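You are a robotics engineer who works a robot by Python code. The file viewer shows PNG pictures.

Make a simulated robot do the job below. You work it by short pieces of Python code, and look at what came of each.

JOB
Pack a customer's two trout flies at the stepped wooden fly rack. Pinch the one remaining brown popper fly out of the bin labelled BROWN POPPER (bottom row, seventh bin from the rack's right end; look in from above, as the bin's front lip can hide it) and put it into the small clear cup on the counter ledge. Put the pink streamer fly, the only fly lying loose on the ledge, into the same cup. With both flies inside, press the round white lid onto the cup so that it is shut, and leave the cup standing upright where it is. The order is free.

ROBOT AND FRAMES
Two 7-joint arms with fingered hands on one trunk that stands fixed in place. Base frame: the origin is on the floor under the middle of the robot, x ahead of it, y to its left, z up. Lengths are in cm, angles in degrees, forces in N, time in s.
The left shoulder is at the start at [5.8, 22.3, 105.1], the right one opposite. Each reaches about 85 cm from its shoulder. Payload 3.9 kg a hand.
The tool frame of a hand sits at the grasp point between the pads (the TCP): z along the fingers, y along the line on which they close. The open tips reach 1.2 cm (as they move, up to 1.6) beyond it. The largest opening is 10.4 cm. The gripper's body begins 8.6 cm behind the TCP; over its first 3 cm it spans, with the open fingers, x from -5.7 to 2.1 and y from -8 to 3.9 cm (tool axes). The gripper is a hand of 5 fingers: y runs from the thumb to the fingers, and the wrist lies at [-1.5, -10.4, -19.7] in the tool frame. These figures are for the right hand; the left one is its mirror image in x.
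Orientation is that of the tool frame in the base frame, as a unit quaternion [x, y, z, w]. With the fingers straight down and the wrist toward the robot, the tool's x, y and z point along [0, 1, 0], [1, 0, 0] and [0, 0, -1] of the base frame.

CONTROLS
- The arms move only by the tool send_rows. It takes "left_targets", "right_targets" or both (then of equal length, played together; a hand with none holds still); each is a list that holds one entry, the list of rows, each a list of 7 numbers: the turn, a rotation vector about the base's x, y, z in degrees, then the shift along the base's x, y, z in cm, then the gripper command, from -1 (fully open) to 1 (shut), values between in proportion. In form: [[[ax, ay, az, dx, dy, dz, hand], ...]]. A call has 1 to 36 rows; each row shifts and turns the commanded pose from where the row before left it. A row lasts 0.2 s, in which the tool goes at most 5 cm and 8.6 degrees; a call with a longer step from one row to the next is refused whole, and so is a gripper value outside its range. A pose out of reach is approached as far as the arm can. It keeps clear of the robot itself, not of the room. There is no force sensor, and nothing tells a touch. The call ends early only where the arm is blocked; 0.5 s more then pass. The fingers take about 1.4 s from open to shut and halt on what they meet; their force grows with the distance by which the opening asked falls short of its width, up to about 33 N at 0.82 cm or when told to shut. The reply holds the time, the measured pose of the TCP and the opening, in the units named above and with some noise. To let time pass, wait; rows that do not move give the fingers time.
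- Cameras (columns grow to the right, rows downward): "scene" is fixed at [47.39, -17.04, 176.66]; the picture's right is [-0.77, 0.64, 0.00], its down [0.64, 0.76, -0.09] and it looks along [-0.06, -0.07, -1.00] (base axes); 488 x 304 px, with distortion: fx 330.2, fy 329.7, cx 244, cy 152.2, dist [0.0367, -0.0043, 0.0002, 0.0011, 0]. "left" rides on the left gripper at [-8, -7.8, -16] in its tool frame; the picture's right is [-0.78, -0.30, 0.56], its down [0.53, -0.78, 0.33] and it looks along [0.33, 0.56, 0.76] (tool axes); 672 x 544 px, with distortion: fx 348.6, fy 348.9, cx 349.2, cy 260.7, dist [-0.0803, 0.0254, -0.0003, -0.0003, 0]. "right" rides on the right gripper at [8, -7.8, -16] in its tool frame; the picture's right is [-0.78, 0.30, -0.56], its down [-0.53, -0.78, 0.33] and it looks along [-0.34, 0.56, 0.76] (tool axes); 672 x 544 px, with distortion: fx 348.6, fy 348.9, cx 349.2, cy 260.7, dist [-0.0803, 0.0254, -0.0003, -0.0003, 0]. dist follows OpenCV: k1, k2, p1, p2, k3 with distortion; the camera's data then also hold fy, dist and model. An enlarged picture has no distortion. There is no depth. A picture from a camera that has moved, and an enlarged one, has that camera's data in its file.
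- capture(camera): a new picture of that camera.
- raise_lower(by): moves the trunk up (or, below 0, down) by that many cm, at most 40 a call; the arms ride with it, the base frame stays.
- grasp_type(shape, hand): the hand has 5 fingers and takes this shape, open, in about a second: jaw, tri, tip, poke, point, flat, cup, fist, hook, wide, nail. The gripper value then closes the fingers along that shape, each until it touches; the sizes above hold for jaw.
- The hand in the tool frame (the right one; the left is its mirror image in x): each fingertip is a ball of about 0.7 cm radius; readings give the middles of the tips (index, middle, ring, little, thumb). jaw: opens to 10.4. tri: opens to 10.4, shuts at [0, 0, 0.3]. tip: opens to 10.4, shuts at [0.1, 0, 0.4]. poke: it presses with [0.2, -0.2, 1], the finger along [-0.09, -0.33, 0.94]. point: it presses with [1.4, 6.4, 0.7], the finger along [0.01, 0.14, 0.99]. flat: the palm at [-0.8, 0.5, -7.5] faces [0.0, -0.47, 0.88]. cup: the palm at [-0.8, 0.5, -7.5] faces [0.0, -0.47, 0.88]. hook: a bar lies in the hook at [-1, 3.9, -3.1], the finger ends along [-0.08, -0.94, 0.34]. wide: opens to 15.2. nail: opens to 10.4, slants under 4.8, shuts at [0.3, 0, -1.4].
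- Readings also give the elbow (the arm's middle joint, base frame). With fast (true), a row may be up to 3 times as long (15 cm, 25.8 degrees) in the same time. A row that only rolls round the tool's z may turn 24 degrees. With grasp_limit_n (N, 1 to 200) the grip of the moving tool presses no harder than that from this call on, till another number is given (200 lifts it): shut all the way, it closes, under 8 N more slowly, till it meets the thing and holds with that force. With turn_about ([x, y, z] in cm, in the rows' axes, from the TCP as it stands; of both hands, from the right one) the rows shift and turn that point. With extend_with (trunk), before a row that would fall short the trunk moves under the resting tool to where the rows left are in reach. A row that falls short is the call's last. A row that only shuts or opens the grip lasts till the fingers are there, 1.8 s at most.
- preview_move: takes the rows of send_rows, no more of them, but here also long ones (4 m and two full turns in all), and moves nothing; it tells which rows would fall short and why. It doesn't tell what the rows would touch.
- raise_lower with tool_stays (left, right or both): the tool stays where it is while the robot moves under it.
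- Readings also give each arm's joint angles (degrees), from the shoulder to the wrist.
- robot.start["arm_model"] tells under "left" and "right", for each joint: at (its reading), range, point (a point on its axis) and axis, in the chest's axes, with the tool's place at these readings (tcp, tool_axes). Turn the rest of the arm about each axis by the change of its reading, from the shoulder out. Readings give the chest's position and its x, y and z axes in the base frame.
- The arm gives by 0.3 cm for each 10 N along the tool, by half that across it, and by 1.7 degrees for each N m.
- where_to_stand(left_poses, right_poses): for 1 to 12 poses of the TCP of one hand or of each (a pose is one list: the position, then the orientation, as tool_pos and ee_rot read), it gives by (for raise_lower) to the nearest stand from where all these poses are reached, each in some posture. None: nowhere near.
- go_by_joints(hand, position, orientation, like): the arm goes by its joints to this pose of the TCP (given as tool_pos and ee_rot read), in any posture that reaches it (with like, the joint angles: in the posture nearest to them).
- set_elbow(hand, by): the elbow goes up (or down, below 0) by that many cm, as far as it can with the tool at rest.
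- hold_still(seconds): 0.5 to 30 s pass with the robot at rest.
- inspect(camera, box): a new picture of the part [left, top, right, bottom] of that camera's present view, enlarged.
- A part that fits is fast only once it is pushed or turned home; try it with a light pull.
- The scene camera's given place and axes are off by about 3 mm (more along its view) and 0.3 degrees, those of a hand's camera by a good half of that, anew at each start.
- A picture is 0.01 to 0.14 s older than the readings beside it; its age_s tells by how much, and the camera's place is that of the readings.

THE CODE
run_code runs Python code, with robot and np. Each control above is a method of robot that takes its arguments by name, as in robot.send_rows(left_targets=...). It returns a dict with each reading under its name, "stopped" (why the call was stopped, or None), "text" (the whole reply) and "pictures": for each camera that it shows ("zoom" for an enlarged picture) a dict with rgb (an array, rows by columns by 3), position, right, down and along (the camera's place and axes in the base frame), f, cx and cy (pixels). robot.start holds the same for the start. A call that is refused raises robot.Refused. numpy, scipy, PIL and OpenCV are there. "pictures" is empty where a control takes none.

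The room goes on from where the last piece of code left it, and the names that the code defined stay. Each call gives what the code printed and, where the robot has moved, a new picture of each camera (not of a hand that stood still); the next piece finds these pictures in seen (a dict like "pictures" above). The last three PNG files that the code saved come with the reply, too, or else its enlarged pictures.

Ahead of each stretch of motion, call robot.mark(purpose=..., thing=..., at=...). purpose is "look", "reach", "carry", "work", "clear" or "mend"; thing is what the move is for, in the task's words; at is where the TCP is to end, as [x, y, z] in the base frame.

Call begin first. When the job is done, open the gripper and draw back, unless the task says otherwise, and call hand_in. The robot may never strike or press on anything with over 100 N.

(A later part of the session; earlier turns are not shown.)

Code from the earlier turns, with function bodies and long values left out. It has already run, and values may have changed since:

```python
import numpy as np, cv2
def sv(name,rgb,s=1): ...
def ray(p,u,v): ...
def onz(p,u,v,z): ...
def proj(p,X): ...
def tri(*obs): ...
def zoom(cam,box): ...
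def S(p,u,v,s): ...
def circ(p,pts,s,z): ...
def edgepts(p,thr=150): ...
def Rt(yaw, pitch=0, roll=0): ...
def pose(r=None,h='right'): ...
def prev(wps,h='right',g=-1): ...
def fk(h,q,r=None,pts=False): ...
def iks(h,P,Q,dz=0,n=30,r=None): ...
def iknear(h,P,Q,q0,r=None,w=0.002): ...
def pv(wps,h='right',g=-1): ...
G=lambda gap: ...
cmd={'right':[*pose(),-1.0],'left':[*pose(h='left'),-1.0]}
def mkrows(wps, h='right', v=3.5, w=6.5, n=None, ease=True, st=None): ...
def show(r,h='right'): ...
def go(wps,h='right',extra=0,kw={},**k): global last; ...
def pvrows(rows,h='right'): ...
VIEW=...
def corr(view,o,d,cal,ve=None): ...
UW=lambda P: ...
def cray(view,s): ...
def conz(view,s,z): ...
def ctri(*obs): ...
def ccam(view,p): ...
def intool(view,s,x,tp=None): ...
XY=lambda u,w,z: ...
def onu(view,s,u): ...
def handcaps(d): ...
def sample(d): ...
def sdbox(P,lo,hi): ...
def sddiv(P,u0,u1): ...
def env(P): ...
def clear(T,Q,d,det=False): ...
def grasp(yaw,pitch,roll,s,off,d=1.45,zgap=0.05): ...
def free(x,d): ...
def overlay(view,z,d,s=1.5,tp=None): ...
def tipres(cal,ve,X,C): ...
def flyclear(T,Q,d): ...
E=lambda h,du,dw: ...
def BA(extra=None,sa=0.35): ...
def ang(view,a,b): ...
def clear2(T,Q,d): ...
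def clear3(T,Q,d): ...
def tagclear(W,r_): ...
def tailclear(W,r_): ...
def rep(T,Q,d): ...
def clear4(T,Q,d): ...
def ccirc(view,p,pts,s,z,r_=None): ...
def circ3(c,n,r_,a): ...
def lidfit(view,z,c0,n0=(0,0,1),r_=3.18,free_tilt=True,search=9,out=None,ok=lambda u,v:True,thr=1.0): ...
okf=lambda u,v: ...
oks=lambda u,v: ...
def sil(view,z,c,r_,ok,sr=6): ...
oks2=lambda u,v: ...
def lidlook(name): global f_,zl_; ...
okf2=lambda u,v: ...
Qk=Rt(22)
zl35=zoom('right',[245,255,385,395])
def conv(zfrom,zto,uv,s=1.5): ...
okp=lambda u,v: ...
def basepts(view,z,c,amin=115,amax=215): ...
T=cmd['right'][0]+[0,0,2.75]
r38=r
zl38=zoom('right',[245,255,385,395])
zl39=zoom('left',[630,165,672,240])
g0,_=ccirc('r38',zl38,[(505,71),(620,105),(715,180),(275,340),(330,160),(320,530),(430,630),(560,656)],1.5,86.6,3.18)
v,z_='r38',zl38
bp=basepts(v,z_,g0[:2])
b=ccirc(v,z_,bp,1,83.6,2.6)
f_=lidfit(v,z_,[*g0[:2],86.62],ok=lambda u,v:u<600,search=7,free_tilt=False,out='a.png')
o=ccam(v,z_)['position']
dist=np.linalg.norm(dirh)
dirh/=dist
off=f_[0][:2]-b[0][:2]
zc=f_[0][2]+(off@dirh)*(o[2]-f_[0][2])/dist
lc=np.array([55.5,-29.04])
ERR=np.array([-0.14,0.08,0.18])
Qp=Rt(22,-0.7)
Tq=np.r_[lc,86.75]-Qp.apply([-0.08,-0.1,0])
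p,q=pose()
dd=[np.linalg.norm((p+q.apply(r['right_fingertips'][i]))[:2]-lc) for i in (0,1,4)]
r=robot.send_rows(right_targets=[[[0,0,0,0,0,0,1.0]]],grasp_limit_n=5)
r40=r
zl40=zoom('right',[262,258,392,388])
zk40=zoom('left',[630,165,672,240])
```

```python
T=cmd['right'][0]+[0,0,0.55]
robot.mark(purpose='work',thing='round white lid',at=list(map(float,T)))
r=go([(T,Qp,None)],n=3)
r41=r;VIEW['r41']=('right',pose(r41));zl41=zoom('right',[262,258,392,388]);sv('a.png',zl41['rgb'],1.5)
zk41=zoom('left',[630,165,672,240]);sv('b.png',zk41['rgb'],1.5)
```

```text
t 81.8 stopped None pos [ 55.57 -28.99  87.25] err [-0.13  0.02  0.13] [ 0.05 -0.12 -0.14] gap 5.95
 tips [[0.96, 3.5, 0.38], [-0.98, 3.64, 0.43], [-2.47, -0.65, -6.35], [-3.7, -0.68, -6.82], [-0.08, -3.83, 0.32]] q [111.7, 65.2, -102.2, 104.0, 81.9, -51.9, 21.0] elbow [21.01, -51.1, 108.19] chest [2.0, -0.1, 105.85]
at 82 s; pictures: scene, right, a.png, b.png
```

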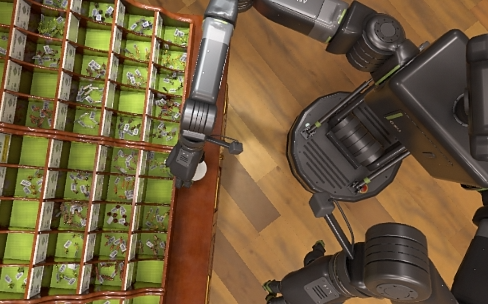

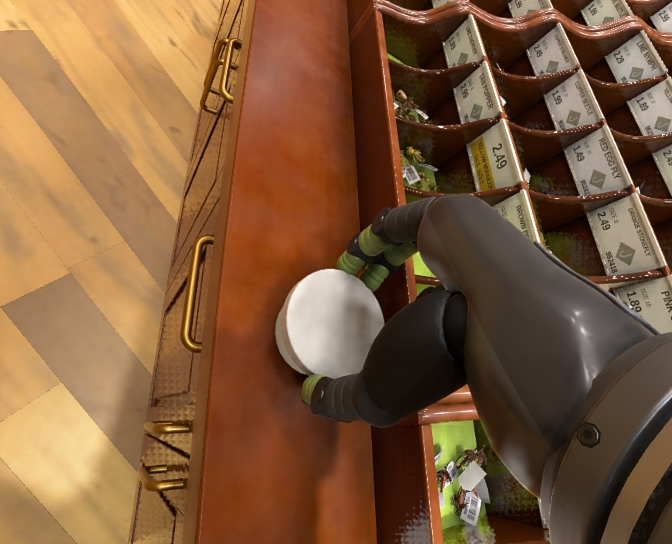

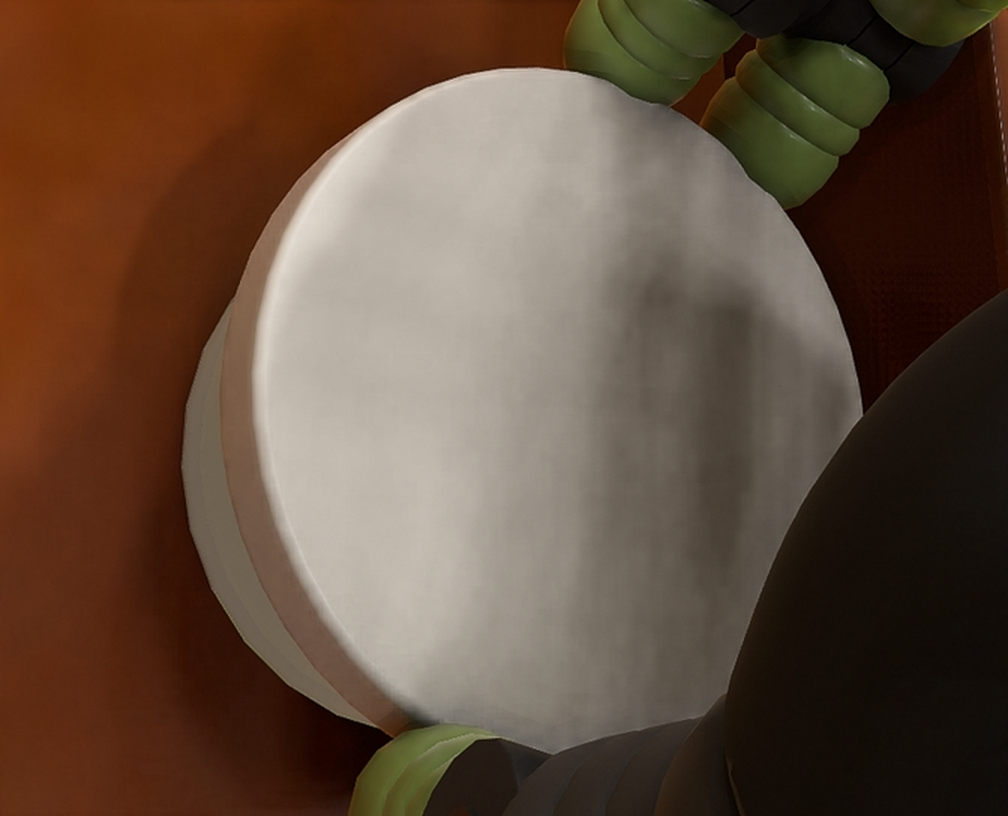

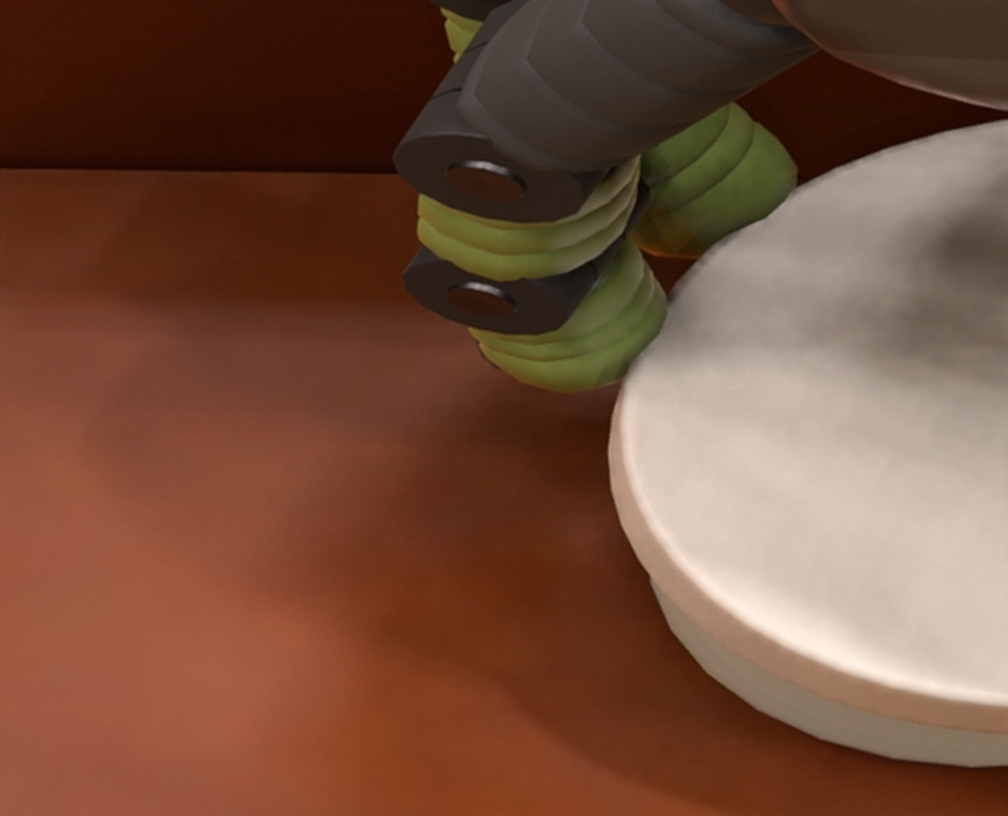

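```python
c0=cmd['right'][0].copy();T=c0+[-0.28,0.1,-0.56]
robot.mark(purpose='carry',thing='small clear cup',at=list(map(float,T)))
r=go([(c0+[-0.26,0.1,-0.25],Qp,None),(T,Qp,None)],n=4)
Tend=XY(15,53.5,99)
robot.mark(purpose='clear',thing='small clear cup',at=list(map(float,Tend)))
rowsA=[[0,0,0,0,0,0,G(8.0)]]
rowsB,end=mkrows([(T+[0,0,2.5],Qp,G(8.6)),(Tend,Rt(15),-1.0)],st=[T,Qp,G(8.0)],v=2.5)
print(pvrows(rowsA+rowsB))
r=robot.send_rows(right_targets=[rowsA+rowsB]);last=r;cmd['right']=end;show(r)
VIEW['r42']=('right',pose(r))
pc=robot.capture(camera='right')['pictures']['right'];uv=proj(pc,[55.2,-29,85.5])[0];print(uv)
zr42=zoom('right',[int(uv[0]-55),int(uv[1]-50),int(uv[0]+55),int(uv[1]+50)]);sv('a.png',zr42['rgb'],1.3)
zs42=zoom('scene',[125,100,245,260]);sv('b.png',zs42['rgb'],2)
zk42=zoom('left',[520,60,672,250]);sv('c.png',zk42['rgb'],1.3)
```

```text
t 83.1 stopped None pos [ 55.27 -28.76  86.77] err [-0.15  0.15  0.21] [-0.04 -0.05 -0.14] gap 5.95
 tips [[0.96, 3.5, 0.38], [-0.98, 3.64, 0.43], [-2.64, -0.57, -6.41], [-3.7, -0.66, -6.96], [-0.08, -3.83, 0.32]] q [111.1, 65.4, -102.3, 104.7, 81.0, -51.4, 21.7] elbow [21.0, -51.46, 108.02] chest [1.99, -0.09, 105.85]
every row is in reach
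t 86.2 stopped None pos [ 48.24 -27.03  99.19] err [-0.2   0.19  0.19] [ 0.    0.   -0.37] gap 9.74
 tips [[0.84, 5.83, 0.33], [-0.84, 5.75, 0.43], [-2.54, -0.76, -5.62], [-3.63, -0.8, -6.22], [-0.02, -5.96, 0.23]] q [127.1, 68.8, -95.2, 116.8, 87.1, -73.1, 35.7] elbow [18.07, -52.19, 111.05] chest [1.88, -0.19, 105.66]
[314.59 312.89]
at 87 s; pictures: scene, right, a.png, b.png, c.png
```

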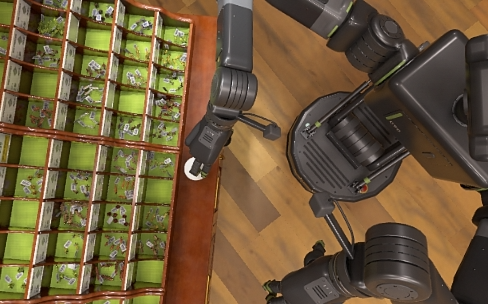

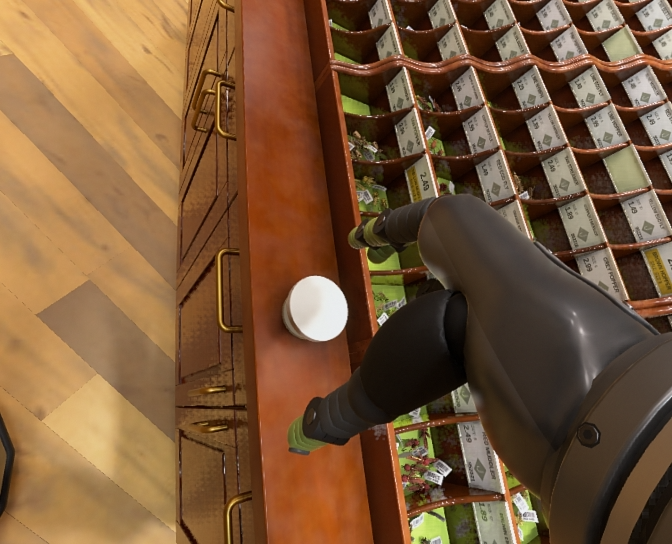

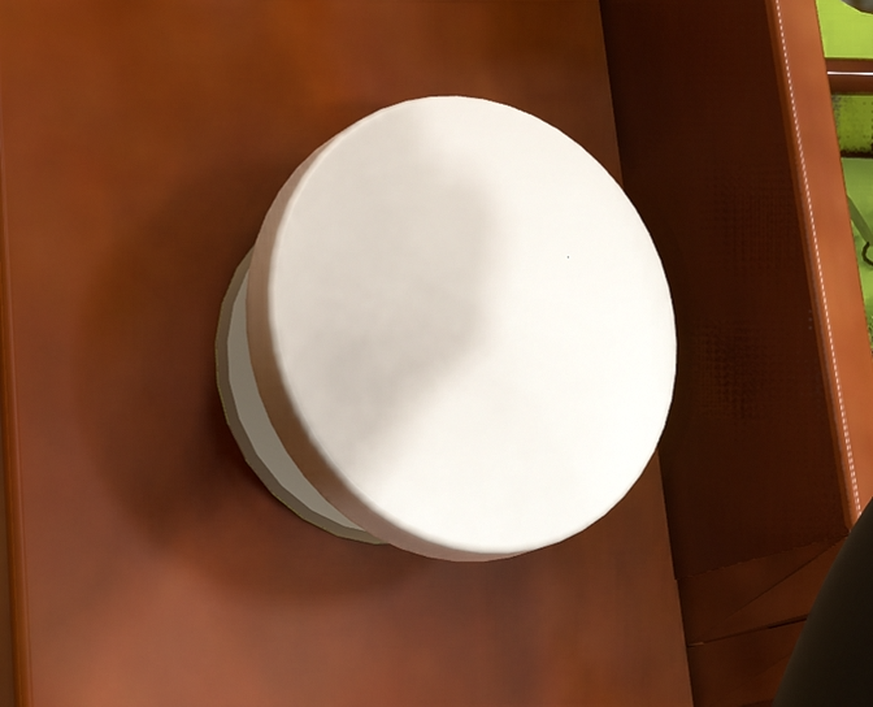

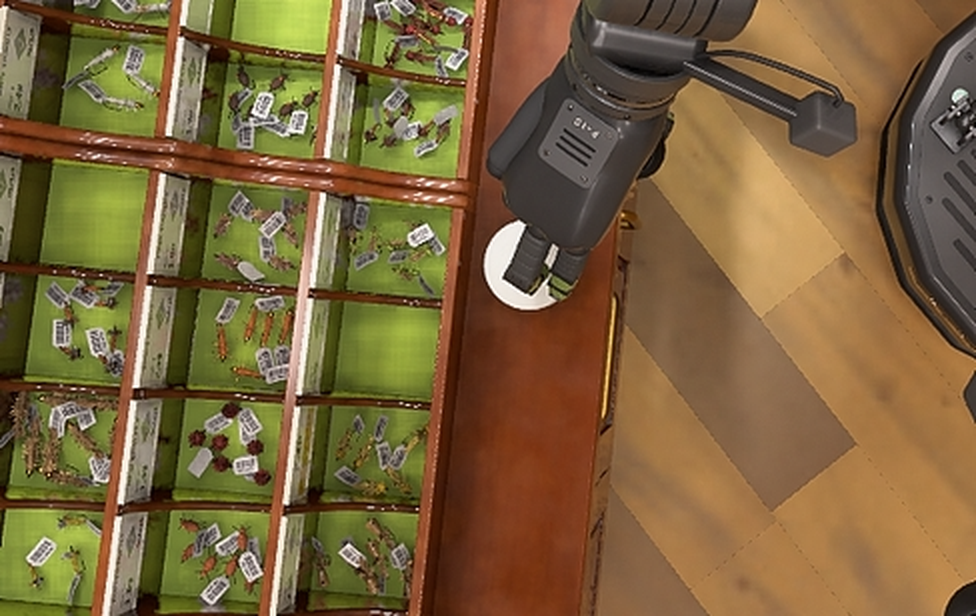

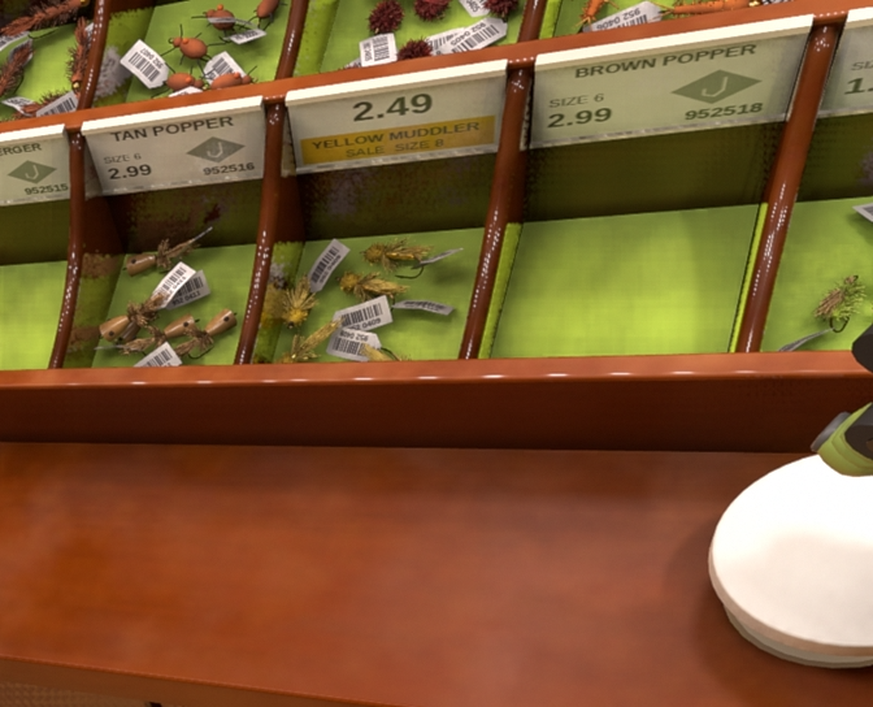

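```python
g0,_=ccirc('r42',zr42,[(450,96),(600,165),(676,340),(620,495),(500,552),(360,495),(270,330),(310,170)],1.3,86.67,3.18)
f_=lidfit('r42',zr42,[*g0[:2],86.67],search=6);b=ccirc('r42',zr42,basepts('r42',zr42,g0[:2]),1,83.6,2.6)
print('lid',f_,'base',b,'start',[55.2,-28.96])
```

```text
lid (array([ 55.12, -28.76,  86.78]), array([0.17, 0.15]), 179, 0.004) base (array([ 55.18, -28.79,   3.  ]), 0.007) start [55.2, -28.96]
at 87 s; pictures: none, as the robot has not moved
```

Request:
hand_in()

```text
Handed in.
```

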